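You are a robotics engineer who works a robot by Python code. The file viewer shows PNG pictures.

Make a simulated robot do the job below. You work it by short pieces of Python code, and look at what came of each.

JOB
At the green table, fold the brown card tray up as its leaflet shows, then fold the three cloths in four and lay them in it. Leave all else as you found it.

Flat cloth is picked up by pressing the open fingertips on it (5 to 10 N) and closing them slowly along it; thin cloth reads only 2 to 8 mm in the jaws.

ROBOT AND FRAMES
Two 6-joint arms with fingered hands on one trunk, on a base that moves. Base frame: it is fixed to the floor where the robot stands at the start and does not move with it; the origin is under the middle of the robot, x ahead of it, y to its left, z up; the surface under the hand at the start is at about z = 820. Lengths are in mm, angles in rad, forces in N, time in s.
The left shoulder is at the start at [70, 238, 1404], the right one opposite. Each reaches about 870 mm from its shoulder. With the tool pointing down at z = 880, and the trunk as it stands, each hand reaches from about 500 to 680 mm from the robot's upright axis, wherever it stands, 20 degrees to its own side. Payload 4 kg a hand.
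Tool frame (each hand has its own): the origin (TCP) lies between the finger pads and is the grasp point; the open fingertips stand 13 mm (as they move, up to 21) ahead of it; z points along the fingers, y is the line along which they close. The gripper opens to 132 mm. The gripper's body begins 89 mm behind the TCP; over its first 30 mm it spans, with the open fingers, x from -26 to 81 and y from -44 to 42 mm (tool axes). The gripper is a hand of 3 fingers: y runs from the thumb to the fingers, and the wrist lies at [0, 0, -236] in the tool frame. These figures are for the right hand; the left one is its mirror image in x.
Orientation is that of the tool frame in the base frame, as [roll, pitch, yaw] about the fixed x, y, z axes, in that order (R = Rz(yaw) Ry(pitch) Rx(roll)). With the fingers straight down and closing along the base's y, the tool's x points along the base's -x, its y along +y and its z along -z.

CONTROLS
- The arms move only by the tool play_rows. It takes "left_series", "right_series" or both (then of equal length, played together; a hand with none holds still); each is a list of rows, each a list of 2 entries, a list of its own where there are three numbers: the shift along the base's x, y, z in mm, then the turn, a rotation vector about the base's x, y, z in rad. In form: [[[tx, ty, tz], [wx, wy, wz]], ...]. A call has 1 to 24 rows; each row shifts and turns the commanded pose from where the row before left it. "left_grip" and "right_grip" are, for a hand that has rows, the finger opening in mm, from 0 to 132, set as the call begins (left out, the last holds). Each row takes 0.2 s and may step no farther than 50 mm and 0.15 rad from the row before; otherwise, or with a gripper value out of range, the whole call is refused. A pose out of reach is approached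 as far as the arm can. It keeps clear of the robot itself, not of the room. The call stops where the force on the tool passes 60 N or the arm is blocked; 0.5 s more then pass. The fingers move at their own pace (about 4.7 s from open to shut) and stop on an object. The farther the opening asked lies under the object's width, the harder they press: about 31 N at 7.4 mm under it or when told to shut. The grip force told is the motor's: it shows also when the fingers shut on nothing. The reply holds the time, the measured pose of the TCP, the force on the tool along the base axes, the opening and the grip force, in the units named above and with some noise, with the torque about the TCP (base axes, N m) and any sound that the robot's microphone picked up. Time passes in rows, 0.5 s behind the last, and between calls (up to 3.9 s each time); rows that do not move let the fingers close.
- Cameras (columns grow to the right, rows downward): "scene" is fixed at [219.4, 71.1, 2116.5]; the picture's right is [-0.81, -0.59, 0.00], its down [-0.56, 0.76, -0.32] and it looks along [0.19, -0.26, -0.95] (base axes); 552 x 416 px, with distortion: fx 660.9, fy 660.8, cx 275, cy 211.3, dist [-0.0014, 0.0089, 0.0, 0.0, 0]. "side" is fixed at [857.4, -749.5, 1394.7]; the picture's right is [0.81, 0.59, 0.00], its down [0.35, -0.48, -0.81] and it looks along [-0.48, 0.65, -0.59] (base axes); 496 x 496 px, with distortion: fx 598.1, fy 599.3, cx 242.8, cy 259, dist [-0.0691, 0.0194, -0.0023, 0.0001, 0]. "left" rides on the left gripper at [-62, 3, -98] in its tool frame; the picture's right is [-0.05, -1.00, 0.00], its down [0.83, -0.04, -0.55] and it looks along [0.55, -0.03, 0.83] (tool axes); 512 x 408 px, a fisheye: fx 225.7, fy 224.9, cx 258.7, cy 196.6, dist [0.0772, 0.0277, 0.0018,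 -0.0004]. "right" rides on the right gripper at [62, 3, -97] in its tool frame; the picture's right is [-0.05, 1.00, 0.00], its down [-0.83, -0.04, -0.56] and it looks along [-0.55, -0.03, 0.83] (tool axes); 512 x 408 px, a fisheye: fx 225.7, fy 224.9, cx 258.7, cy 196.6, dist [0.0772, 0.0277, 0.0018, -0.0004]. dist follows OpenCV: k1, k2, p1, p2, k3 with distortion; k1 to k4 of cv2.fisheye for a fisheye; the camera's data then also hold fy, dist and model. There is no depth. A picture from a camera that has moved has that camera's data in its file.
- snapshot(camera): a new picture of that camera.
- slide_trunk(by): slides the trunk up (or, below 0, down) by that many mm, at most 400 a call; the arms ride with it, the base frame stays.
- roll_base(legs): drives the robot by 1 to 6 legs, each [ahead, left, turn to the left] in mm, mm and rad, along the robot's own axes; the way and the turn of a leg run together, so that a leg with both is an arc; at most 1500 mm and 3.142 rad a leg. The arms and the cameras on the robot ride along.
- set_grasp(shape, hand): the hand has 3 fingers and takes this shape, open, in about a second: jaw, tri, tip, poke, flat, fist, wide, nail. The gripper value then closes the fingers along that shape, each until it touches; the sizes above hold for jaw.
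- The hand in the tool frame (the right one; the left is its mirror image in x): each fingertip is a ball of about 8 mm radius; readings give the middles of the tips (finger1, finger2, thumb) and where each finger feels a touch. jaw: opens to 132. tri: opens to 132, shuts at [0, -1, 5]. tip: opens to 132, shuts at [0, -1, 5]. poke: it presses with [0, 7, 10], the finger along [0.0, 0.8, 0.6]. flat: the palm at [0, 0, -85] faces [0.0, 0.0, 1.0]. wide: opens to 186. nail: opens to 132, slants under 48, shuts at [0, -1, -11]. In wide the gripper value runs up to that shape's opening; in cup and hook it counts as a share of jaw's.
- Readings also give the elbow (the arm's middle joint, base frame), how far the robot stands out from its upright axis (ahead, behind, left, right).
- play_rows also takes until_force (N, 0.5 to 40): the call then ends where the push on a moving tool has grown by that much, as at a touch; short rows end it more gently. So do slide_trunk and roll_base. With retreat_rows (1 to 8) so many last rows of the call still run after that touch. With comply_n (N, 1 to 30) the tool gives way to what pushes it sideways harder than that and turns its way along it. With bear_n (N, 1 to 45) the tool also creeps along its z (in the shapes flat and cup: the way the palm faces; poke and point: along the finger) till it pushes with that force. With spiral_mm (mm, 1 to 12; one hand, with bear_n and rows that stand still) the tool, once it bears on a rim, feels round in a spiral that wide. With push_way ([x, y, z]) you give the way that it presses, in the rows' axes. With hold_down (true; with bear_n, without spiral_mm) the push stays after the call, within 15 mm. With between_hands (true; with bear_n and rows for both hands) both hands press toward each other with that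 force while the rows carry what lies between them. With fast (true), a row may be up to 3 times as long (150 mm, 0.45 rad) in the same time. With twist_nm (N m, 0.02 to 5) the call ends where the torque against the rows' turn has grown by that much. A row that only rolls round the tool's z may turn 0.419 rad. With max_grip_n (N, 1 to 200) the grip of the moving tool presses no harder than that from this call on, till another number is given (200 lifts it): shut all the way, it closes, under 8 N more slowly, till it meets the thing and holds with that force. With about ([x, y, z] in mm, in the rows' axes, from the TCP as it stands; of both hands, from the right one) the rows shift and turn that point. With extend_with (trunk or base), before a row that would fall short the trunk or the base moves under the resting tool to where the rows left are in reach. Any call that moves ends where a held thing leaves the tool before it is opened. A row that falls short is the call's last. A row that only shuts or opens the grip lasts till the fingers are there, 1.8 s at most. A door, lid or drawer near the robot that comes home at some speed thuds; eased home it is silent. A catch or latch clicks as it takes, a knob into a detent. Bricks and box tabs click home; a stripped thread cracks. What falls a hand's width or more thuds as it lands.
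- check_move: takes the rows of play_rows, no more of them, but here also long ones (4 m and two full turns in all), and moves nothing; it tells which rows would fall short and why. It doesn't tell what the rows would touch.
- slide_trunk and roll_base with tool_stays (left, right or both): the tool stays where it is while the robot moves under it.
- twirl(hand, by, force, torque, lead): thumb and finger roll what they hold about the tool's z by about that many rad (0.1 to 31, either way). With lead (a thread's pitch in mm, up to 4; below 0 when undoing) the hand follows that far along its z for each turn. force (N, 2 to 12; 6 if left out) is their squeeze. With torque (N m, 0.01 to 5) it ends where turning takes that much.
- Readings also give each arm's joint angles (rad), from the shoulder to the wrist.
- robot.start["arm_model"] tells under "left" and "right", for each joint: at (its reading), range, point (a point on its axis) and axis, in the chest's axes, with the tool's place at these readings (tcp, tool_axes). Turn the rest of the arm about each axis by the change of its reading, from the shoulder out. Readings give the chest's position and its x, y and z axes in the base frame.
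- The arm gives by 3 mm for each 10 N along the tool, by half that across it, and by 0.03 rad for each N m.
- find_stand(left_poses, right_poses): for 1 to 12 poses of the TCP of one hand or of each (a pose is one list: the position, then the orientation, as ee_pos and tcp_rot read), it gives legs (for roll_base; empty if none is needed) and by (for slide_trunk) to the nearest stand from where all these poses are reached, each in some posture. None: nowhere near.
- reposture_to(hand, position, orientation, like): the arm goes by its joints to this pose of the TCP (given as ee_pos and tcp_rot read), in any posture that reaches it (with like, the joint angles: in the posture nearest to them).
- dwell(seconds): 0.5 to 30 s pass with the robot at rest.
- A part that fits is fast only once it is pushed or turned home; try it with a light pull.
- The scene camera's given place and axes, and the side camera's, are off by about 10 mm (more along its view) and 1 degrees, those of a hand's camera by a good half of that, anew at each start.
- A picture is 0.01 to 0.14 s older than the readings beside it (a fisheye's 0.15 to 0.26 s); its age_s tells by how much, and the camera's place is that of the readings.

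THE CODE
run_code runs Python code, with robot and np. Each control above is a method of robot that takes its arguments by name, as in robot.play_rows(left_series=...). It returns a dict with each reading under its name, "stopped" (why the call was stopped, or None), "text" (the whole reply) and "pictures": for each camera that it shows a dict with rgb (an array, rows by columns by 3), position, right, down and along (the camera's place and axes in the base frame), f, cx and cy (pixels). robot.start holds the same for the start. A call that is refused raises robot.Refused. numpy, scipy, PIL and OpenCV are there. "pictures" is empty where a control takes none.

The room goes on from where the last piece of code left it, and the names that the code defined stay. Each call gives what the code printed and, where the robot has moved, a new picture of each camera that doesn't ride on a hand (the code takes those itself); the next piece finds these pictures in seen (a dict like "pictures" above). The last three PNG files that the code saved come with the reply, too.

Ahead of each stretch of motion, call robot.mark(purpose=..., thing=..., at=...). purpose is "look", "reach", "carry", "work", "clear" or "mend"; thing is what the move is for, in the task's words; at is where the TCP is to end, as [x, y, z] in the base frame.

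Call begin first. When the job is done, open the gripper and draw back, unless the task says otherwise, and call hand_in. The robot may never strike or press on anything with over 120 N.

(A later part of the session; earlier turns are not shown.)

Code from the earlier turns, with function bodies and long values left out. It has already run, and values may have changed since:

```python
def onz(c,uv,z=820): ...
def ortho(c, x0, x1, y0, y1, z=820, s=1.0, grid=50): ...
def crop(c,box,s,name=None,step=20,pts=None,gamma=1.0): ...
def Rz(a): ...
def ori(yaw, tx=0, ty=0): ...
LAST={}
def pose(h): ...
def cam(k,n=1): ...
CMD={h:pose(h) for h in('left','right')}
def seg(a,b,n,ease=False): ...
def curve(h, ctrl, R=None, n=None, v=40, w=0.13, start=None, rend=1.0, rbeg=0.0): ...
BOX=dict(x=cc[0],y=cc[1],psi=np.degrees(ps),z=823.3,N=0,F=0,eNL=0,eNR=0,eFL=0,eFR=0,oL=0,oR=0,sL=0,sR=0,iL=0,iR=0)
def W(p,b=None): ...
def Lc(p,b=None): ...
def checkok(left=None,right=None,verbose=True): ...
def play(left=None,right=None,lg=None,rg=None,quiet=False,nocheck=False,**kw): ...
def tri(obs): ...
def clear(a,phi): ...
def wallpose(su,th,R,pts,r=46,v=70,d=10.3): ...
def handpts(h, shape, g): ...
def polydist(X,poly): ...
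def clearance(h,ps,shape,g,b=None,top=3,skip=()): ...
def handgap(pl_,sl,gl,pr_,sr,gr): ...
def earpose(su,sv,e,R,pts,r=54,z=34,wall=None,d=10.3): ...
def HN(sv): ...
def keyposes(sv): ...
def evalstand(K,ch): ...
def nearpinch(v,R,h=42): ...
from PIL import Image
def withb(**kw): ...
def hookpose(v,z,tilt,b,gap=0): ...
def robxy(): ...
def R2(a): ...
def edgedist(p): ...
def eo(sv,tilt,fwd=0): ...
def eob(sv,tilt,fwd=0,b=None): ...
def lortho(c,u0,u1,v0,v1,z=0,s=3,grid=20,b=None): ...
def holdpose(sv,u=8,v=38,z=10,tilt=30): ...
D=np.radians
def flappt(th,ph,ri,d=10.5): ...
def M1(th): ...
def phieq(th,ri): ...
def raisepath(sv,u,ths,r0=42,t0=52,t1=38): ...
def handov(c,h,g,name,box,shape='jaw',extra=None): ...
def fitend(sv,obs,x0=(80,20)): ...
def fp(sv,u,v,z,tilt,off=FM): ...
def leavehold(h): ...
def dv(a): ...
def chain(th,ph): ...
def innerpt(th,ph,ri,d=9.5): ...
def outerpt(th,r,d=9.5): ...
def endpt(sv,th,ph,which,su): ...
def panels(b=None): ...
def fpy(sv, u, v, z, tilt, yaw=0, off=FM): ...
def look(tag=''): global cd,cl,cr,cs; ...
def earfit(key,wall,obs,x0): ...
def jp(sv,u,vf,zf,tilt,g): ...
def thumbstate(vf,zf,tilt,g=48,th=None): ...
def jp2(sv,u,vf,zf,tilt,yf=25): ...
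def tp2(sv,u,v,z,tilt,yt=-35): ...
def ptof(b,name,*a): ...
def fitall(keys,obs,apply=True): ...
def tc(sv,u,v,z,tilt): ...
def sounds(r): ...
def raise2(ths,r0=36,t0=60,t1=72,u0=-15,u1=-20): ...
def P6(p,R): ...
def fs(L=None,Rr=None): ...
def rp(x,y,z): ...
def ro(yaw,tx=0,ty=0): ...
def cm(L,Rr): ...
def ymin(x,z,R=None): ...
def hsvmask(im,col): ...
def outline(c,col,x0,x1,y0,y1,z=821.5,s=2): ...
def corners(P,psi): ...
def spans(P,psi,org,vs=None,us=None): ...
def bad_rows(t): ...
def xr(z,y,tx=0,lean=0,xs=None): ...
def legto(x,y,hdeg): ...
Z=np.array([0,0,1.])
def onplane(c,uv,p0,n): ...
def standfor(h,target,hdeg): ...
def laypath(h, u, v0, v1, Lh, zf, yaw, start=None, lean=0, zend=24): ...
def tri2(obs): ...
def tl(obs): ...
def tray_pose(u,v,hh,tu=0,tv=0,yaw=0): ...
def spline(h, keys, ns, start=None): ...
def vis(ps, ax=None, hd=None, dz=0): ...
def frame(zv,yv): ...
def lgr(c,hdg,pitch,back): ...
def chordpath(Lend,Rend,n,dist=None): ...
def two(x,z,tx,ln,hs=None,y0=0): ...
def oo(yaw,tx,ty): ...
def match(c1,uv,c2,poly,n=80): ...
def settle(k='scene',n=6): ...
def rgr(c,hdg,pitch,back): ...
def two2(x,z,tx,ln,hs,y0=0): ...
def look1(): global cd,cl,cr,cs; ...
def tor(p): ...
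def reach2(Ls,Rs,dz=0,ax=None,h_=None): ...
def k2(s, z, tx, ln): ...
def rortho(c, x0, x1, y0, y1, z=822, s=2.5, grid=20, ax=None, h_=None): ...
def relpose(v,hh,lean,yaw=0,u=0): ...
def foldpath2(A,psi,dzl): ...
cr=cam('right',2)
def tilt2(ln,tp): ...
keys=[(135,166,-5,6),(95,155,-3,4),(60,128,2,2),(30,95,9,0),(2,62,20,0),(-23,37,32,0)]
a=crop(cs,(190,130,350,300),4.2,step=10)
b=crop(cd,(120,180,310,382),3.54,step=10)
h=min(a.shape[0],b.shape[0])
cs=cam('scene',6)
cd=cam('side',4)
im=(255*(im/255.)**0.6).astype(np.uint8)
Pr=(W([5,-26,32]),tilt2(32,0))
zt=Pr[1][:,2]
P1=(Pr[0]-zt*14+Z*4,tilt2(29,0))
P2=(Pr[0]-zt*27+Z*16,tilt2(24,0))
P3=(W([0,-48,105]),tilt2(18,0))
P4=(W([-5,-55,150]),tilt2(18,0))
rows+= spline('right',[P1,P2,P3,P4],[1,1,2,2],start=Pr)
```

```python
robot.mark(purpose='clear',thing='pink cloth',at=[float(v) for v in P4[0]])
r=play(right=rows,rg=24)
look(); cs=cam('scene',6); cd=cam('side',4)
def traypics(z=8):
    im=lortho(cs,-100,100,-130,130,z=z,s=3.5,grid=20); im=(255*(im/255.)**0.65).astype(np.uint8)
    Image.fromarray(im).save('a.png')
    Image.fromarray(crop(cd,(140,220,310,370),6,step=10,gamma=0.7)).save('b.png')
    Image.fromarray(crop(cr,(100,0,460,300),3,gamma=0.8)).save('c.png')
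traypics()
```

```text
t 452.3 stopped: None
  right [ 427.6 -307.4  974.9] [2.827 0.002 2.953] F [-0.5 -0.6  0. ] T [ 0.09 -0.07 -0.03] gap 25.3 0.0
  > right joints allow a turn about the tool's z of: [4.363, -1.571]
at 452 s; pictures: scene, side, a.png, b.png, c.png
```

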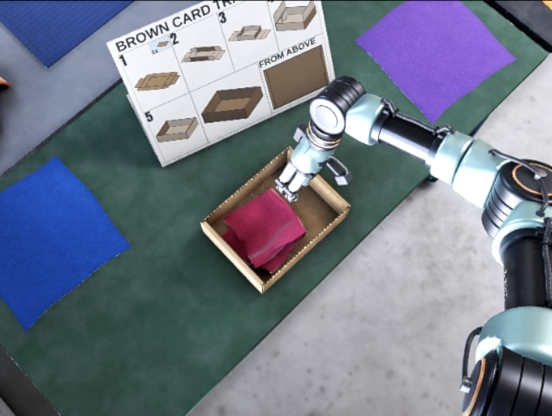

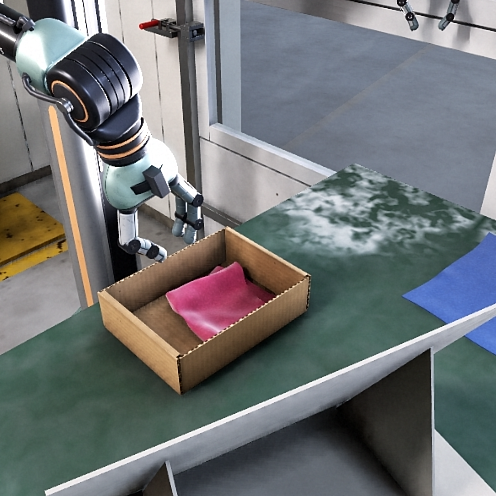

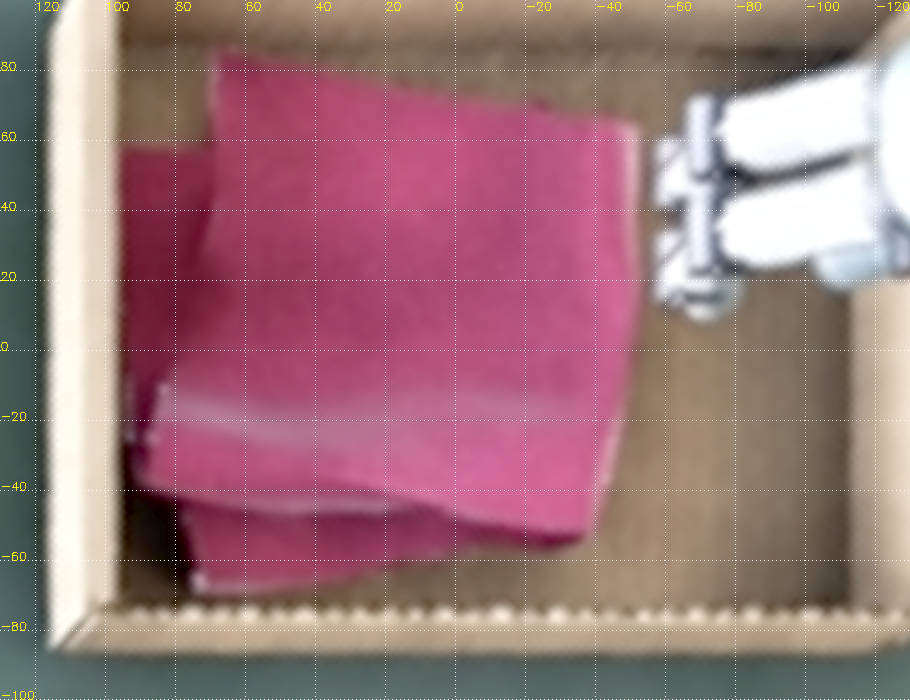

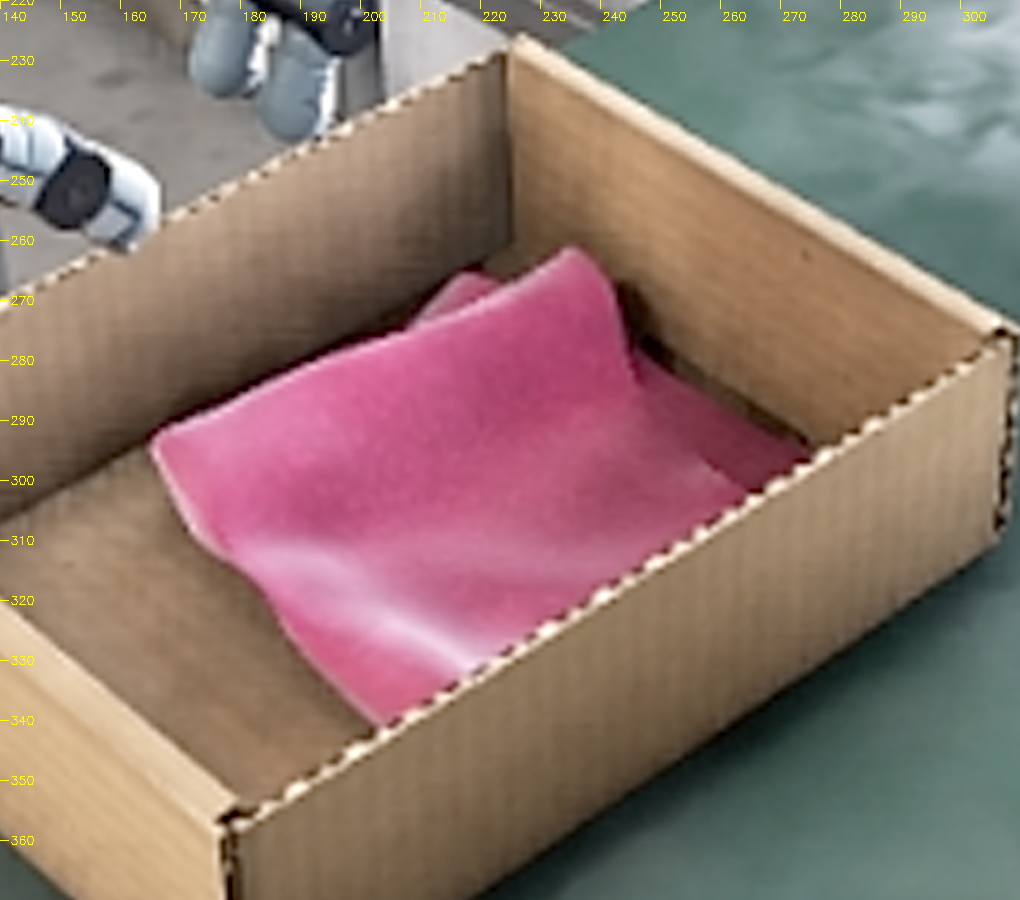

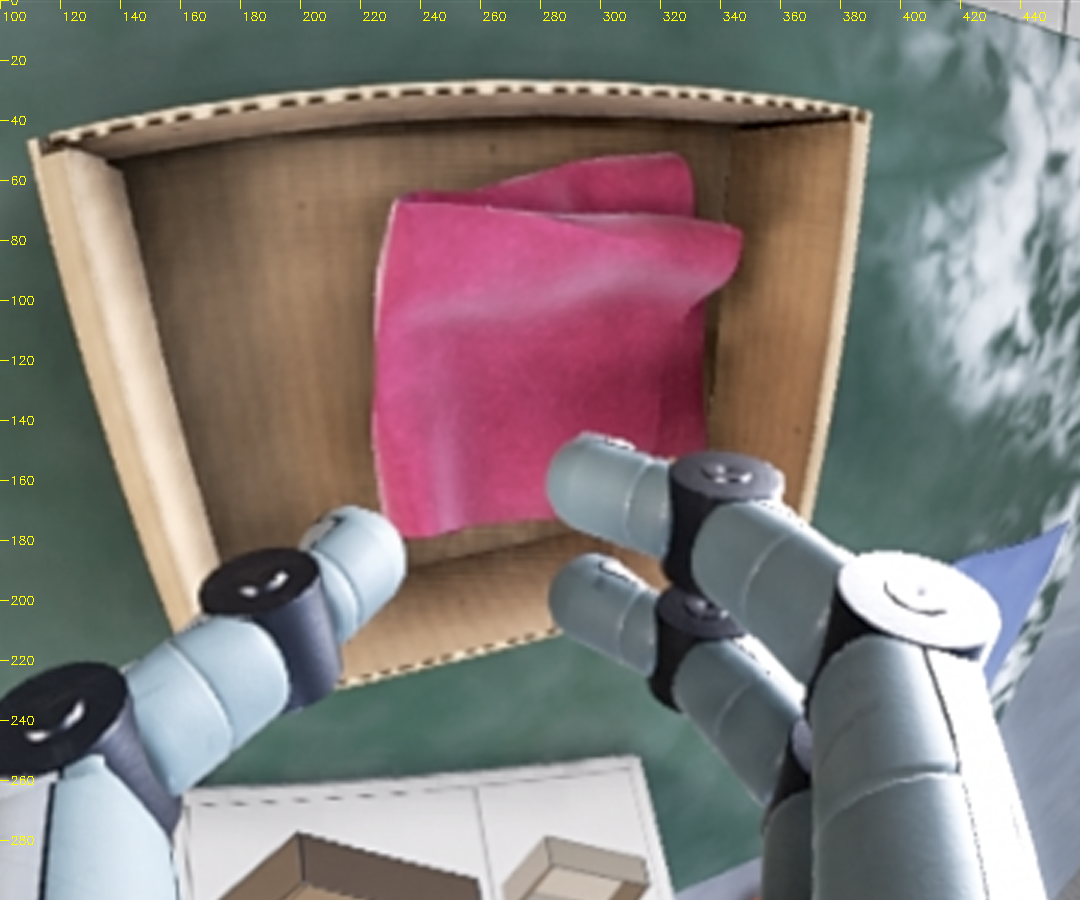

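```python
a=crop(cs,(215,205,305,285),9,step=10,gamma=0.65); b=crop(cr,(250,40,360,130),8,step=10,gamma=0.8)
Image.fromarray(np.hstack([a,b])).save('a.png')
print(tl([(cr,(346.5,78)),(cd,(236,261.5))]))
print('top near edge (side silhouette) against the right picture:')
for uv in [(236,261.5),(226,266),(215,271.5),(200,277),(185,283),(166,292)]:
    X,e,q=match(cd,uv,cr,[(346,77),(325,73),(300,71),(275,70),(250,68),(233,67)]); print(uv,Lc(X).round(0),e,q)
print('bottom near corner',tl([(cr,(326,51)),(cd,(218,265.5))]))
print('fold near corner',tl([(cr,(233,67)),(cd,(165.5,293))]))
for nm,uv in dict(a=(331,101),b=(335,130),c=(336,148),d=(320,145)).items(): print(nm,Lc(onz(cr,[uv],823.3+5)[0]).round(0))
```

```text
(array([-40.,  91.,  27.]), [[0.3, 0.1], [-0.2, 0.2]])
top near edge (side silhouette) against the right picture:
(236, 261.5) [-42.  91.  26.] 0.5 [346.  77.]
(226, 266) [-44.  73.  26.] 0.0 [334.  75.]
(215, 271.5) [-47.  53.  25.] 0.0 [317.  72.]
(200, 277) [-50.  25.  27.] 0.0 [294.  71.]
(185, 283) [-52.  -2.  29.] 0.0 [269.  69.]
(166, 292) [-57. -33.  27.] 0.0 [234.  67.]
bottom near corner (array([-69.,  76.,  10.]), [[2.0, 0.4], [-1.0, 1.0]])
fold near corner (array([-57., -34.,  25.]), [[-0.0, 0.0], [0.0, 0.0]])
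a [-10.  87.   5.]
b [28. 96.  5.]
c [ 55. 101.   5.]
d [46. 74.  5.]
at 452 s; pictures: a.png
```

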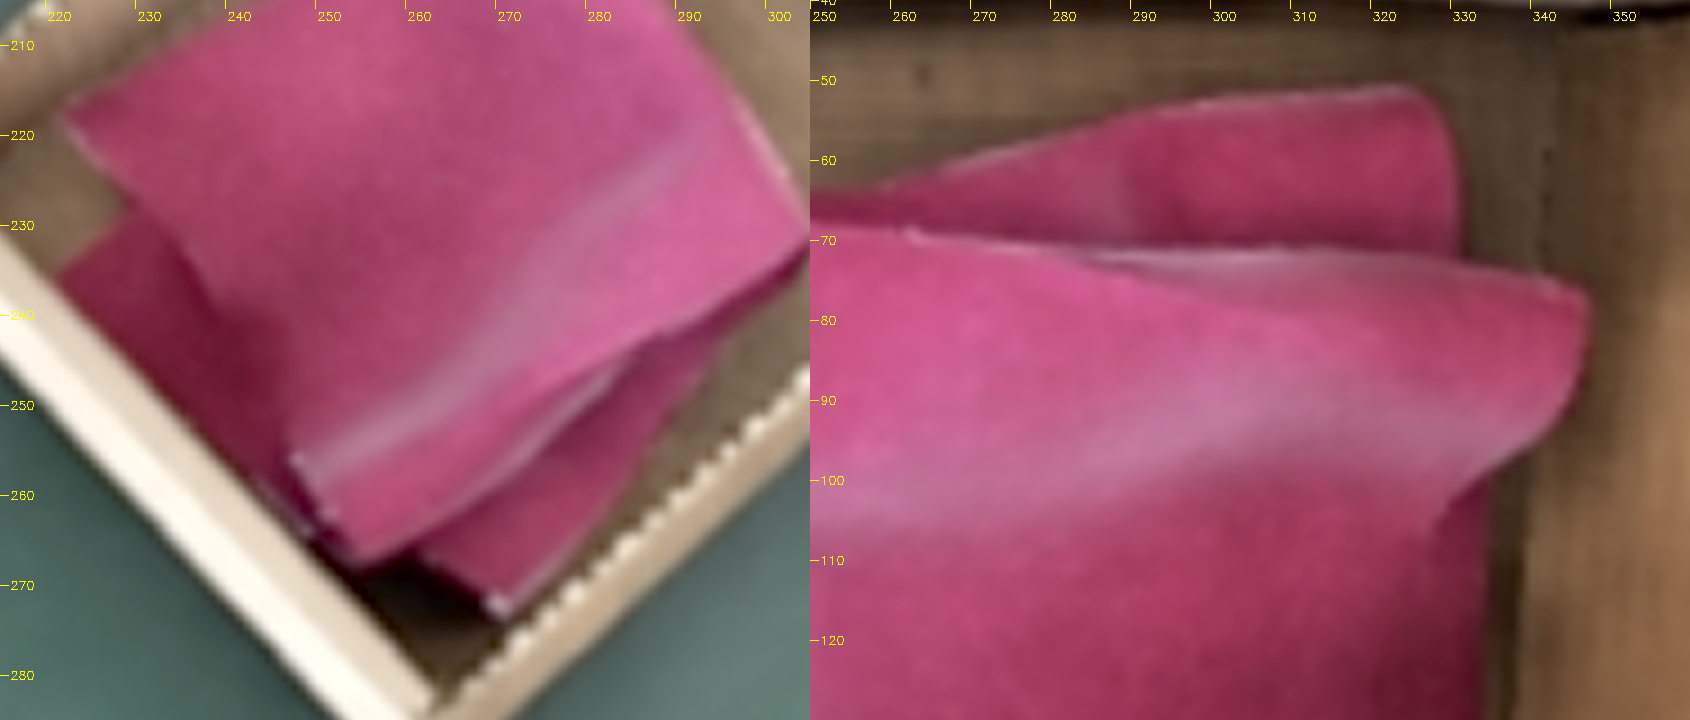

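```python
def tp_(u,v,h,tx=0,ty=0,yaw=-90): return (W([u,v,h]),Rz(D(BOX['psi']))@ori(yaw,tx,ty))
G0=tp_(-31,68,29,-8)
print(clearance('right',G0,'jaw',36,BOX,3))
for tx in (0,-6,-12,-18):
  for h in (28,34,40):
    print(tx,h,[ (u,clearance('right',tp_(u,62,h,tx),'jaw',20,BOX,1)[0][0]) for u in (-50,-55,-60,-65)])
rows=curve('right',[tp_(-25,50,140)[0],tp_(-28,68,75)[0]],G0[1],n=11)
rows+=seg(rows[-1],G0,2)
rows2=seg(G0,tp_(-60,62,36,-12),4)
print(checkok(None,rows+rows2))
```

```text
[(10.9, 'base', 'f2d0'), (12.5, 'N', 'thm2'), (15.7, 'table', 'f2d0')]
0 28 [(-50, -6.5), (-55, -10.8), (-60, -11.7), (-65, -9.5)]
0 34 [(-50, -5.2), (-55, -9.3), (-60, -12.0), (-65, -9.2)]
0 40 [(-50, -3.4), (-55, -8.3), (-60, -11.7), (-65, -9.0)]
-6 28 [(-50, -2.4), (-55, -7.3), (-60, -11.7), (-65, -9.7)]
-6 34 [(-50, -1.1), (-55, -6.1), (-60, -11.1), (-65, -10.0)]
-6 40 [(-50, -0.1), (-55, -4.8), (-60, -9.8), (-65, -10.3)]
-12 28 [(-50, 1.6), (-55, -3.4), (-60, -8.4), (-65, -10.8)]
-12 34 [(-50, 2.0), (-55, -3.0), (-60, -7.9), (-65, -11.1)]
-12 40 [(-50, 2.4), (-55, -2.6), (-60, -7.6), (-65, -11.4)]
-18 28 [(-50, 4.3), (-55, -0.7), (-60, -5.7), (-65, -10.7)]
-18 34 [(-50, 4.6), (-55, -0.4), (-60, -5.4), (-65, -10.4)]
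-18 40 [(-50, 5.0), (-55, 0.1), (-60, -4.6), (-65, -8.6)]
True
at 452 s; pictures: scene, side
```

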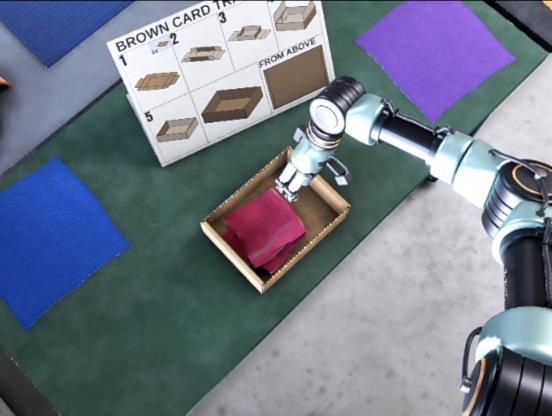

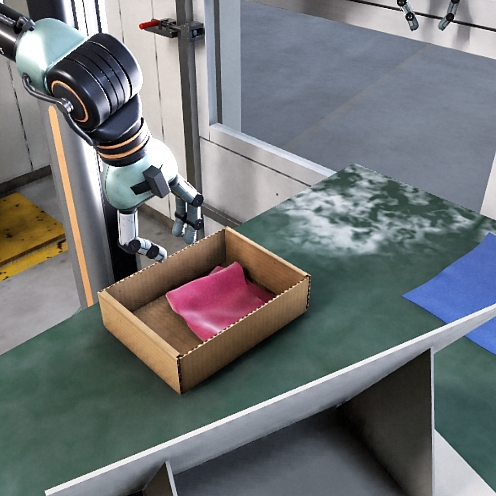

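```python
G0=tp_(-32,68,29,-9)
rows=curve('right',[tp_(-25,50,150)[0],tp_(-27,68,72)[0]],G0[1],n=12)
rows+=seg(rows[-1],G0,3)
print(min(clearance('right',p,'jaw',36,BOX,1)[0] for p in rows))
robot.mark(purpose='mend',thing='pink cloth',at=[float(v) for v in G0[0]])
r=play(right=rows,rg=36)
look()
Image.fromarray(crop(cr,(100,40,420,300),3,gamma=0.8)).save('c.png')
Image.fromarray(crop(cd,(170,200,310,340),6,step=10,gamma=0.7)).save('b.png')
```

```text
(10.5, 'base', 'f1d0')
t 456.4 stopped: None
  right [ 423.3 -182.1  854.5] [-2.983 -0.002  1.384] F [-0.1 -0.2  0.1] T [ 0.03 -0.02 -0.01] gap 36.8 0.2
  > right joints allow a turn about the tool's z of: [2.618, -3.142]
at 456 s; pictures: scene, side, c.png, b.png
```

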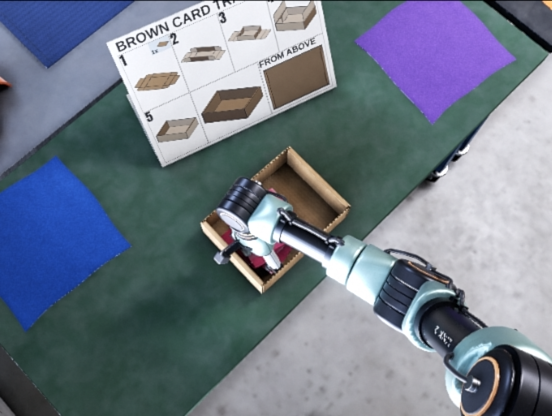

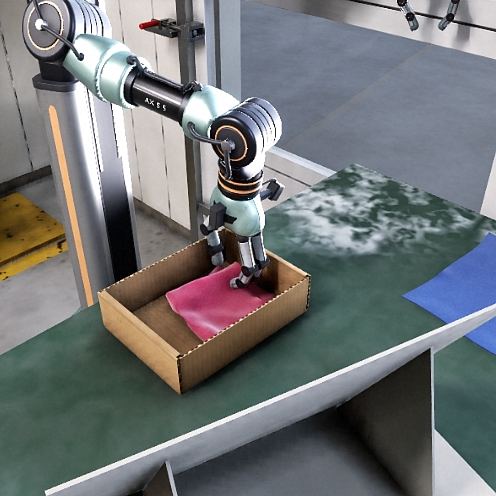

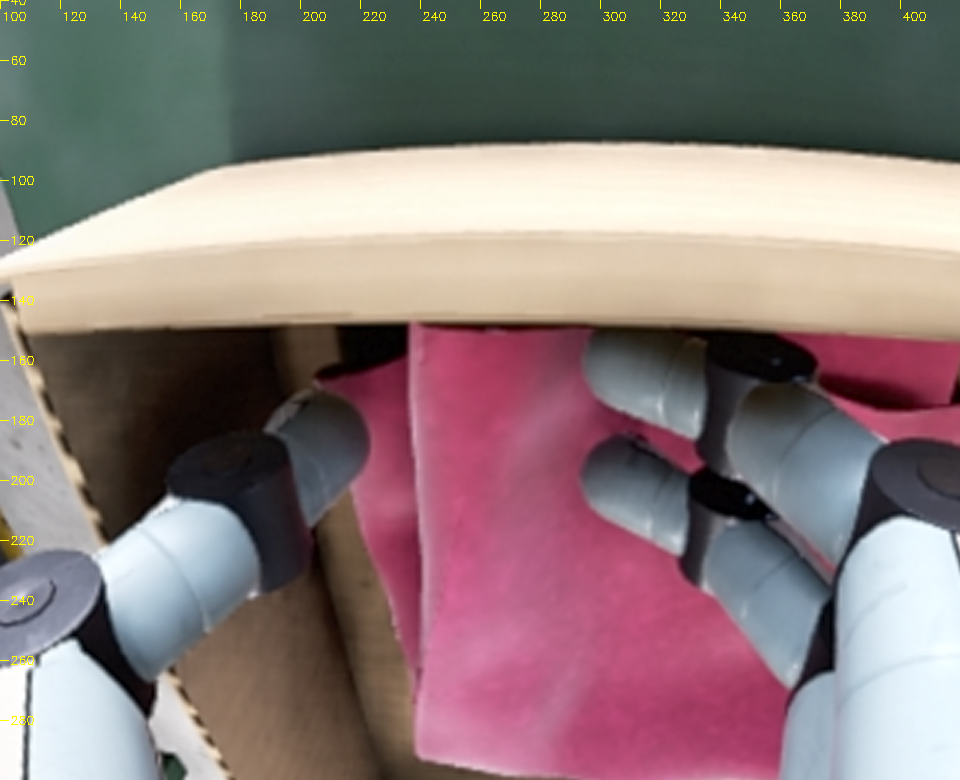

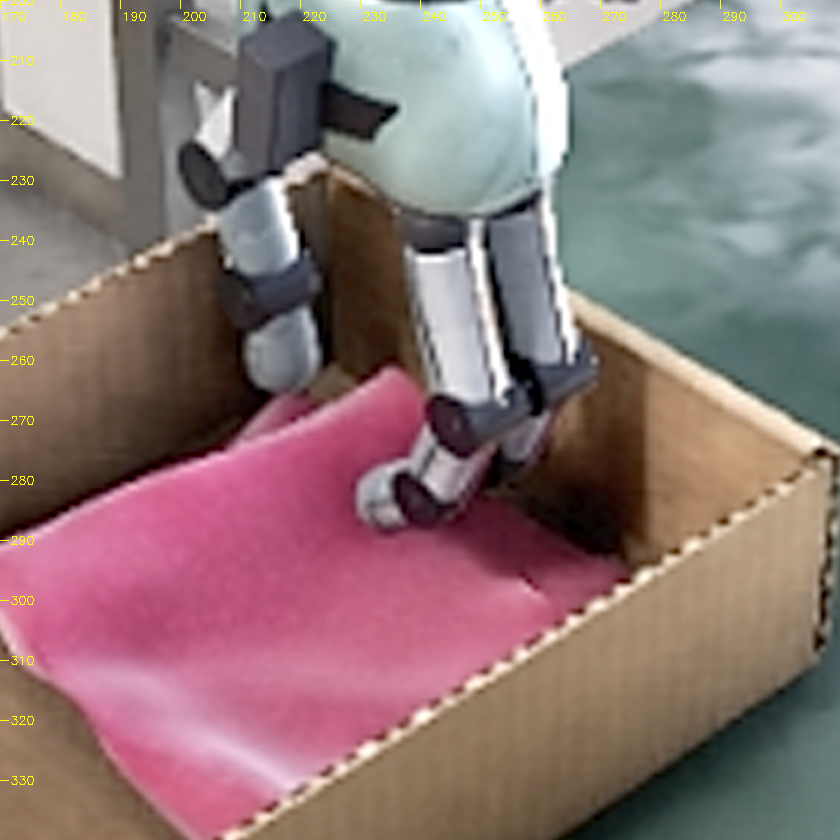

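```python
G1=tp_(-33,68,24,-4)
rows=seg(CMD['right'],G1,1)+[G1]*7
r=play(right=rows,rg=0,max_grip_n=10)
look()
Image.fromarray(crop(cr,(100,40,420,300),3,gamma=0.8)).save('c.png')
Image.fromarray(crop(cd,(170,200,310,340),6,step=10,gamma=0.7)).save('b.png')
print(Lc(pose('right')[0]))
```

```text
t 458.5 stopped: None
  right [ 422.3 -181.6  849.2] [-3.072  0.002  1.386] F [-0.2 -0.5  0.7] T [ 0.06 -0.02 -0.01] gap 0.0 7.1
  > right joints allow a turn about the tool's z of: [2.618, -3.142]
[-33.05   68.435  25.9  ]
at 458 s; pictures: scene, side, c.png, b.png
```

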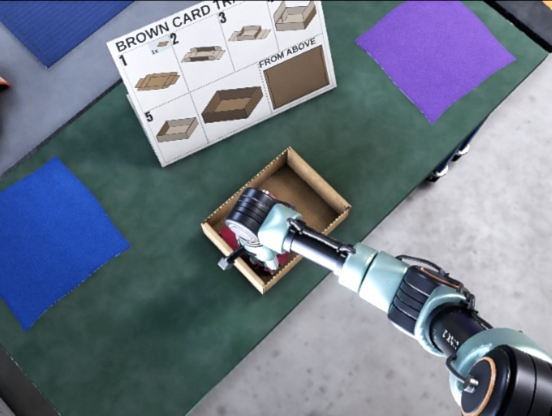

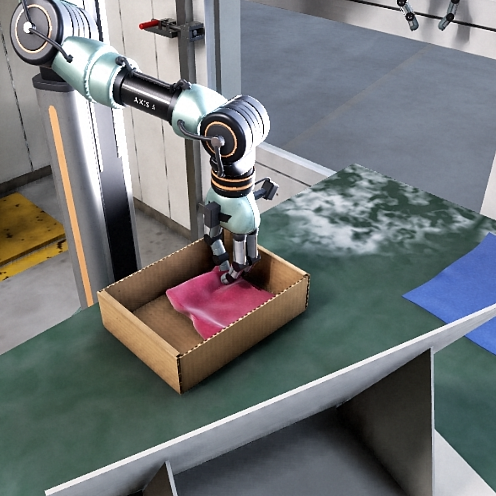

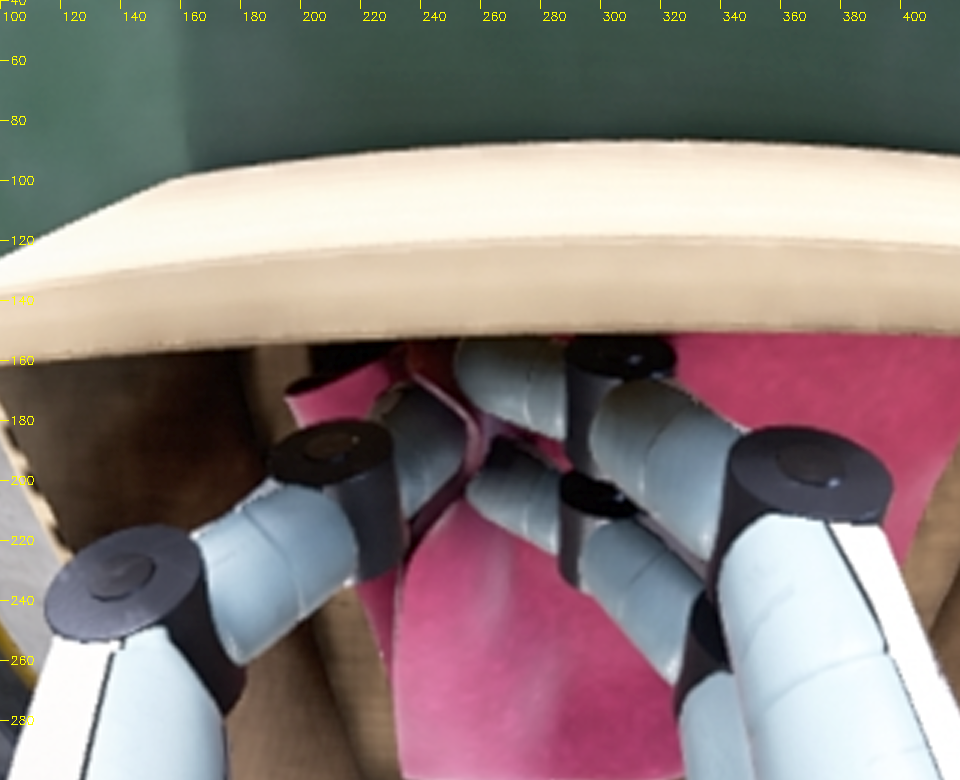

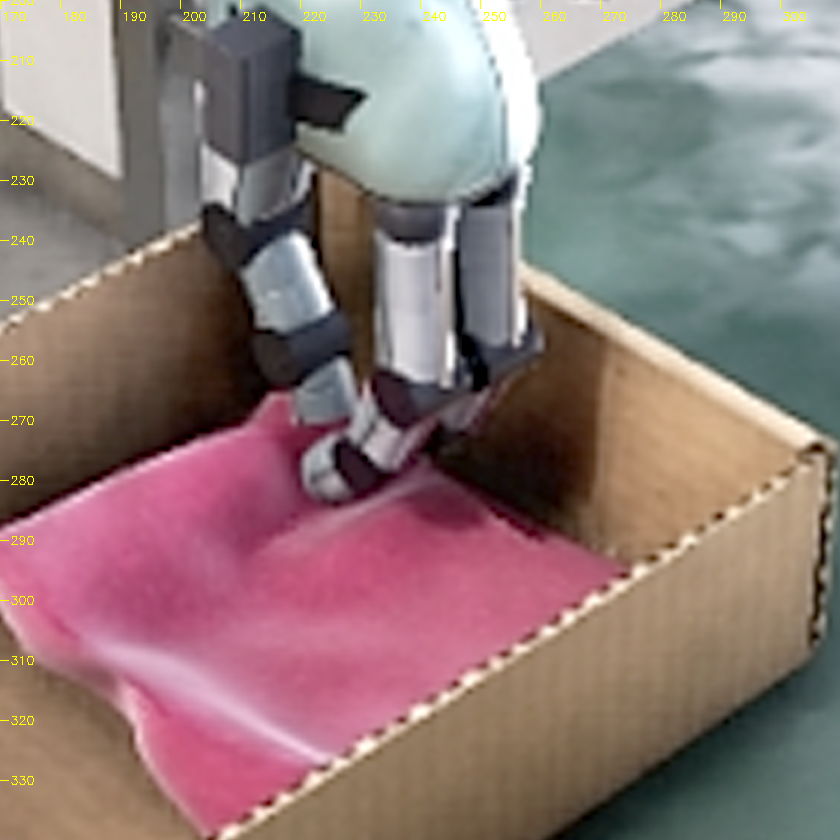

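```python
cd=cam('side',5); cs=cam('scene',5); cr=cam('right',3)
ims=[lortho(c,-100,100,-80,130,z=8,s=3,grid=20) for c in (cs,cd,cr)]
im=np.hstack(ims); im=(255*(im/255.)**0.65).astype(np.uint8); Image.fromarray(im).save('a.png')
Image.fromarray(crop(cr,(180,100,512,408),3,gamma=0.8)).save('c.png')
```

```text
at 458 s; pictures: a.png, c.png
```

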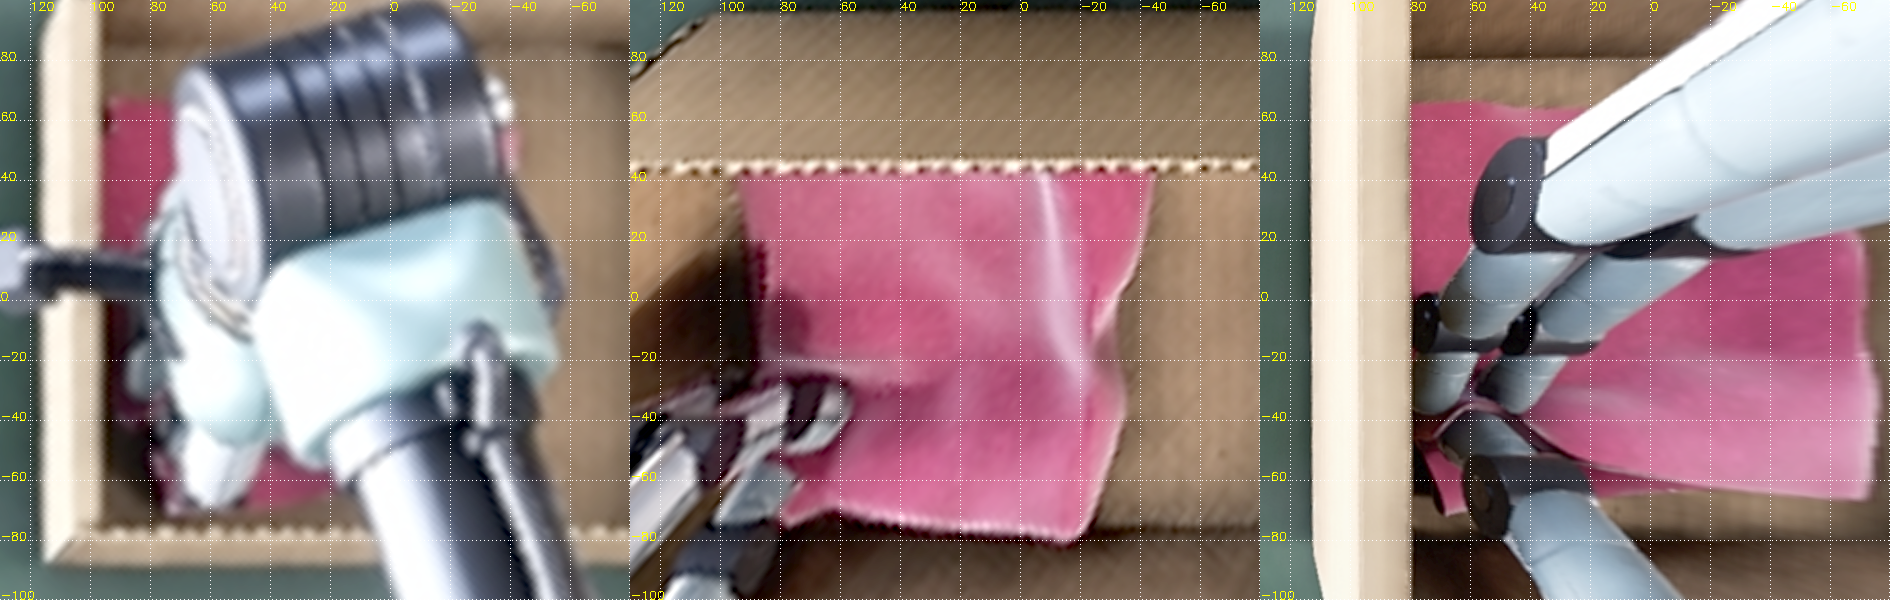

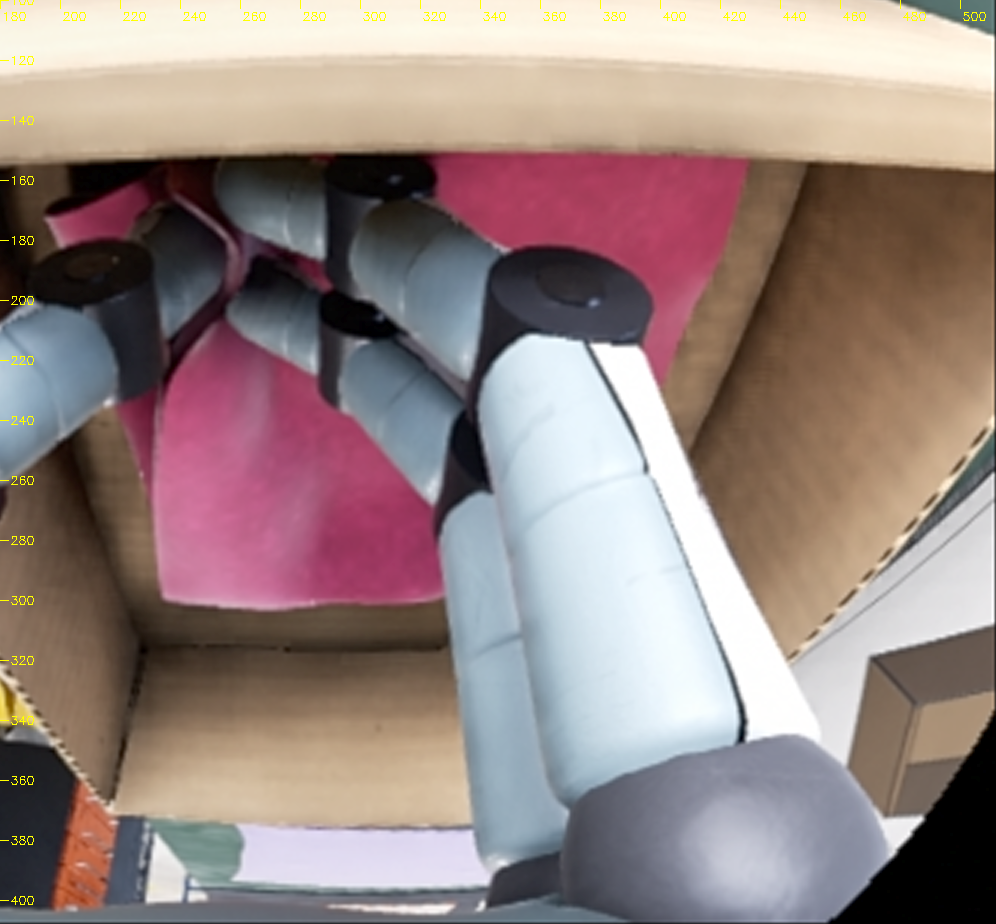

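```python
cs=cam('scene',6)
Pb=outline(cs,'blue',600,1000,-160,260,821.5,2)
cb=corners(Pb,-12); print(cb)
nr,nl=cb['NR'],cb['NL']; psiB=np.degrees(np.arctan2(nr[0]-nl[0],nl[1]-nr[1])); print(psiB,np.linalg.norm(nl-nr))
org=(nr+nl)/2
spans(Pb,psiB,org,vs=[-110,-60,-12,0,12,60,110],us=[15,60,128,200])
Image.fromarray(ortho(cs,600,1000,-160,260,821.5,2)).save('a.png')
Pp=org+R2(D(psiB))@np.array([22,0]); print(Pp)
for ax in [(-30,200),(-25,225),(-22,245)]:
  for hdg in (8,12,16):
    for dz in (-150,-175):
        R0=Rz(D(psiB))@ori(0)
        ps=[(np.r_[Pp,z],R0) for z in (875,850,828)]+[(np.r_[Pp-R2(D(psiB))@np.array([d,0]),838],R0) for d in (60,120,170,220,260)]
        print(ax,round(edgedist(ax)),hdg,dz,reach2(None,ps,dz,np.array(ax),D(hdg))['right'])
```

```text
{'NR': array([653. , -48.5]), 'FR': array([ 912., -109.]), 'FL': array([949.5,  23. ]), 'NL': array([709., 206.])}
-12.409565884401205 260.5882767892677
   ['v', -110.0, 1.6, 266.5, 'mid', 134.0]
   ['v', -60.0, 6.2, 269.1, 'mid', 137.7]
   ['v', -12.0, 4.9, 273.9, 'mid', 139.4]
   ['v', 0.0, 5.2, 274.7, 'mid', 139.9]
   ['v', 12.0, 5.4, 262.2, 'mid', 133.8]
   ['v', 60.0, 7.1, 191.7, 'mid', 99.4]
   ['v', 110.0, 1.3, 117.8, 'mid', 59.5]
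   ['u', 15.0, -132.8, 130.0, 'mid', -1.4]
   ['u', 60.0, -132.9, 128.0, 'mid', -2.4]
   ['u', 128.0, -140.4, 103.0, 'mid', -18.7]
   ['u', 200.0, -137.7, 53.9, 'mid', -41.9]
[702.486  74.022]
(-30, 200) -392 8 -150 ([1, 2, 3, 4, 7, 8], 'the arm is stretched')
(-30, 200) -392 8 -175 ([1, 2, 3, 7, 8], 'the arm is stretched')
(-30, 200) -392 12 -150 ([1, 2, 3, 8], 'the arm is stretched')
(-30, 200) -392 12 -175 ([2, 3, 8], 'the arm is stretched')
(-30, 200) -392 16 -150 ([3], 'the arm is stretched')
(-30, 200) -392 16 -175 ([8], 'joint 5 at its end (1 is at the shoulder)')
(-25, 225) -391 8 -150 ([1, 2, 3, 7, 8], 'the arm is stretched')
(-25, 225) -391 8 -175 ([1, 2, 3, 7, 8], 'the arm is stretched')
(-25, 225) -391 12 -150 ([2, 3], 'the arm is stretched')
(-25, 225) -391 12 -175 ([3, 8], 'the arm is stretched')
(-25, 225) -391 16 -150 ([], '')
(-25, 225) -391 16 -175 ([7, 8], 'joint 5 at its end (1 is at the shoulder)')
(-22, 245) -391 8 -150 ([1, 2, 3, 8], 'the arm is stretched')
(-22, 245) -391 8 -175 ([2, 3, 8], 'the arm is stretched')
(-22, 245) -391 12 -150 ([3], 'the arm is stretched')
(-22, 245) -391 12 -175 ([8], 'joint 5 at its end (1 is at the shoulder)')
(-22, 245) -391 16 -150 ([], '')
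(-22, 245) -391 16 -175 ([7, 8], 'joint 5 at its end (1 is at the shoulder)')
at 458 s; pictures: scene, side, a.png
```

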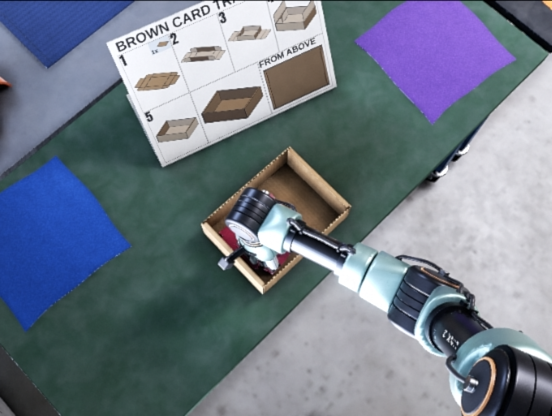

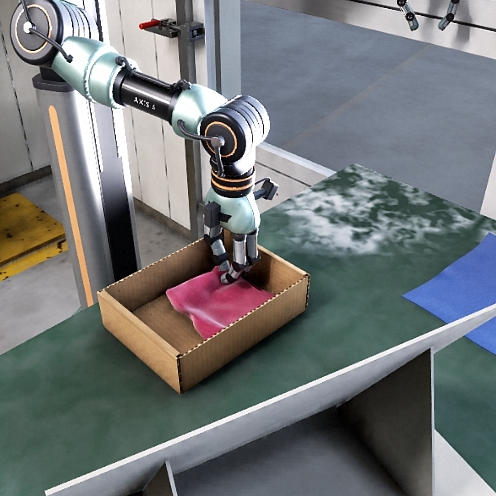

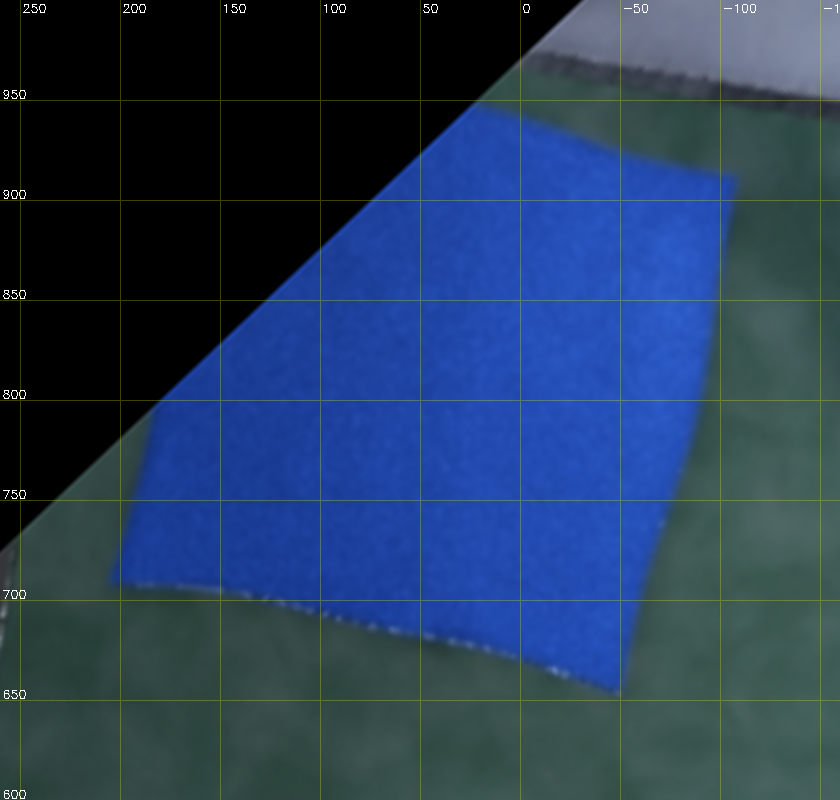

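```python
cl=cam('left',3)
im=np.hstack([ortho(cl,-500,700,-200,900,z,0.7,100) for z in (0,250)]); im=(255*(im/255.)**0.7).astype(np.uint8)
Image.fromarray(im).save('a.png')
print(LAST['robot x, y, heading'],LAST['chest position'],LAST['left_elbow'],LAST['stands out'])
```

```text
[-104.3, 116.8, 0.249] [-98.1, 120.6, 1445.3] [109.0, 426.0, 1201.0] [670.0, 250.0, 290.0, 470.0]
at 458 s; pictures: a.png
```

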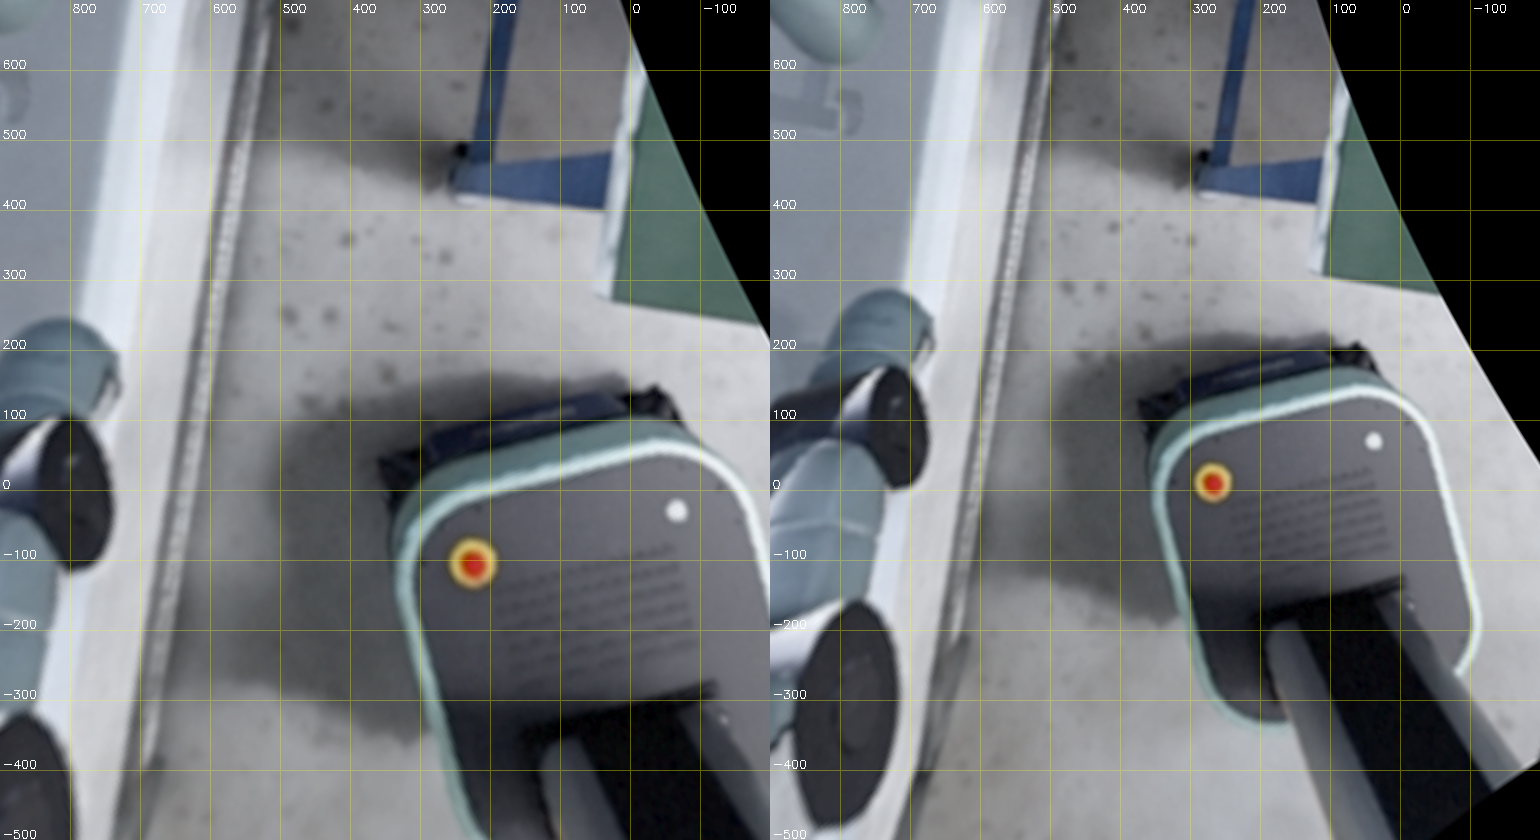

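```python
Image.fromarray(crop(cl,(0,0,512,408),2.8,step=20,gamma=0.8)).save('a.png')
print(cl['position'])
b_=onz(cl,[(399,105)],250)[0]; m_=onz(cl,[(300,234)],250)[0]; print(b_,m_,(b_+m_)/2,np.degrees(np.arctan2(*(m_-b_)[:2])))
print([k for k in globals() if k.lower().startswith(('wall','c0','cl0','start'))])
```

```text
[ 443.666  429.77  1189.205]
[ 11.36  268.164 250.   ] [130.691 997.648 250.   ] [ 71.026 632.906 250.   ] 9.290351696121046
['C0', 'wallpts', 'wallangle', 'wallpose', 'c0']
at 458 s; pictures: a.png
```

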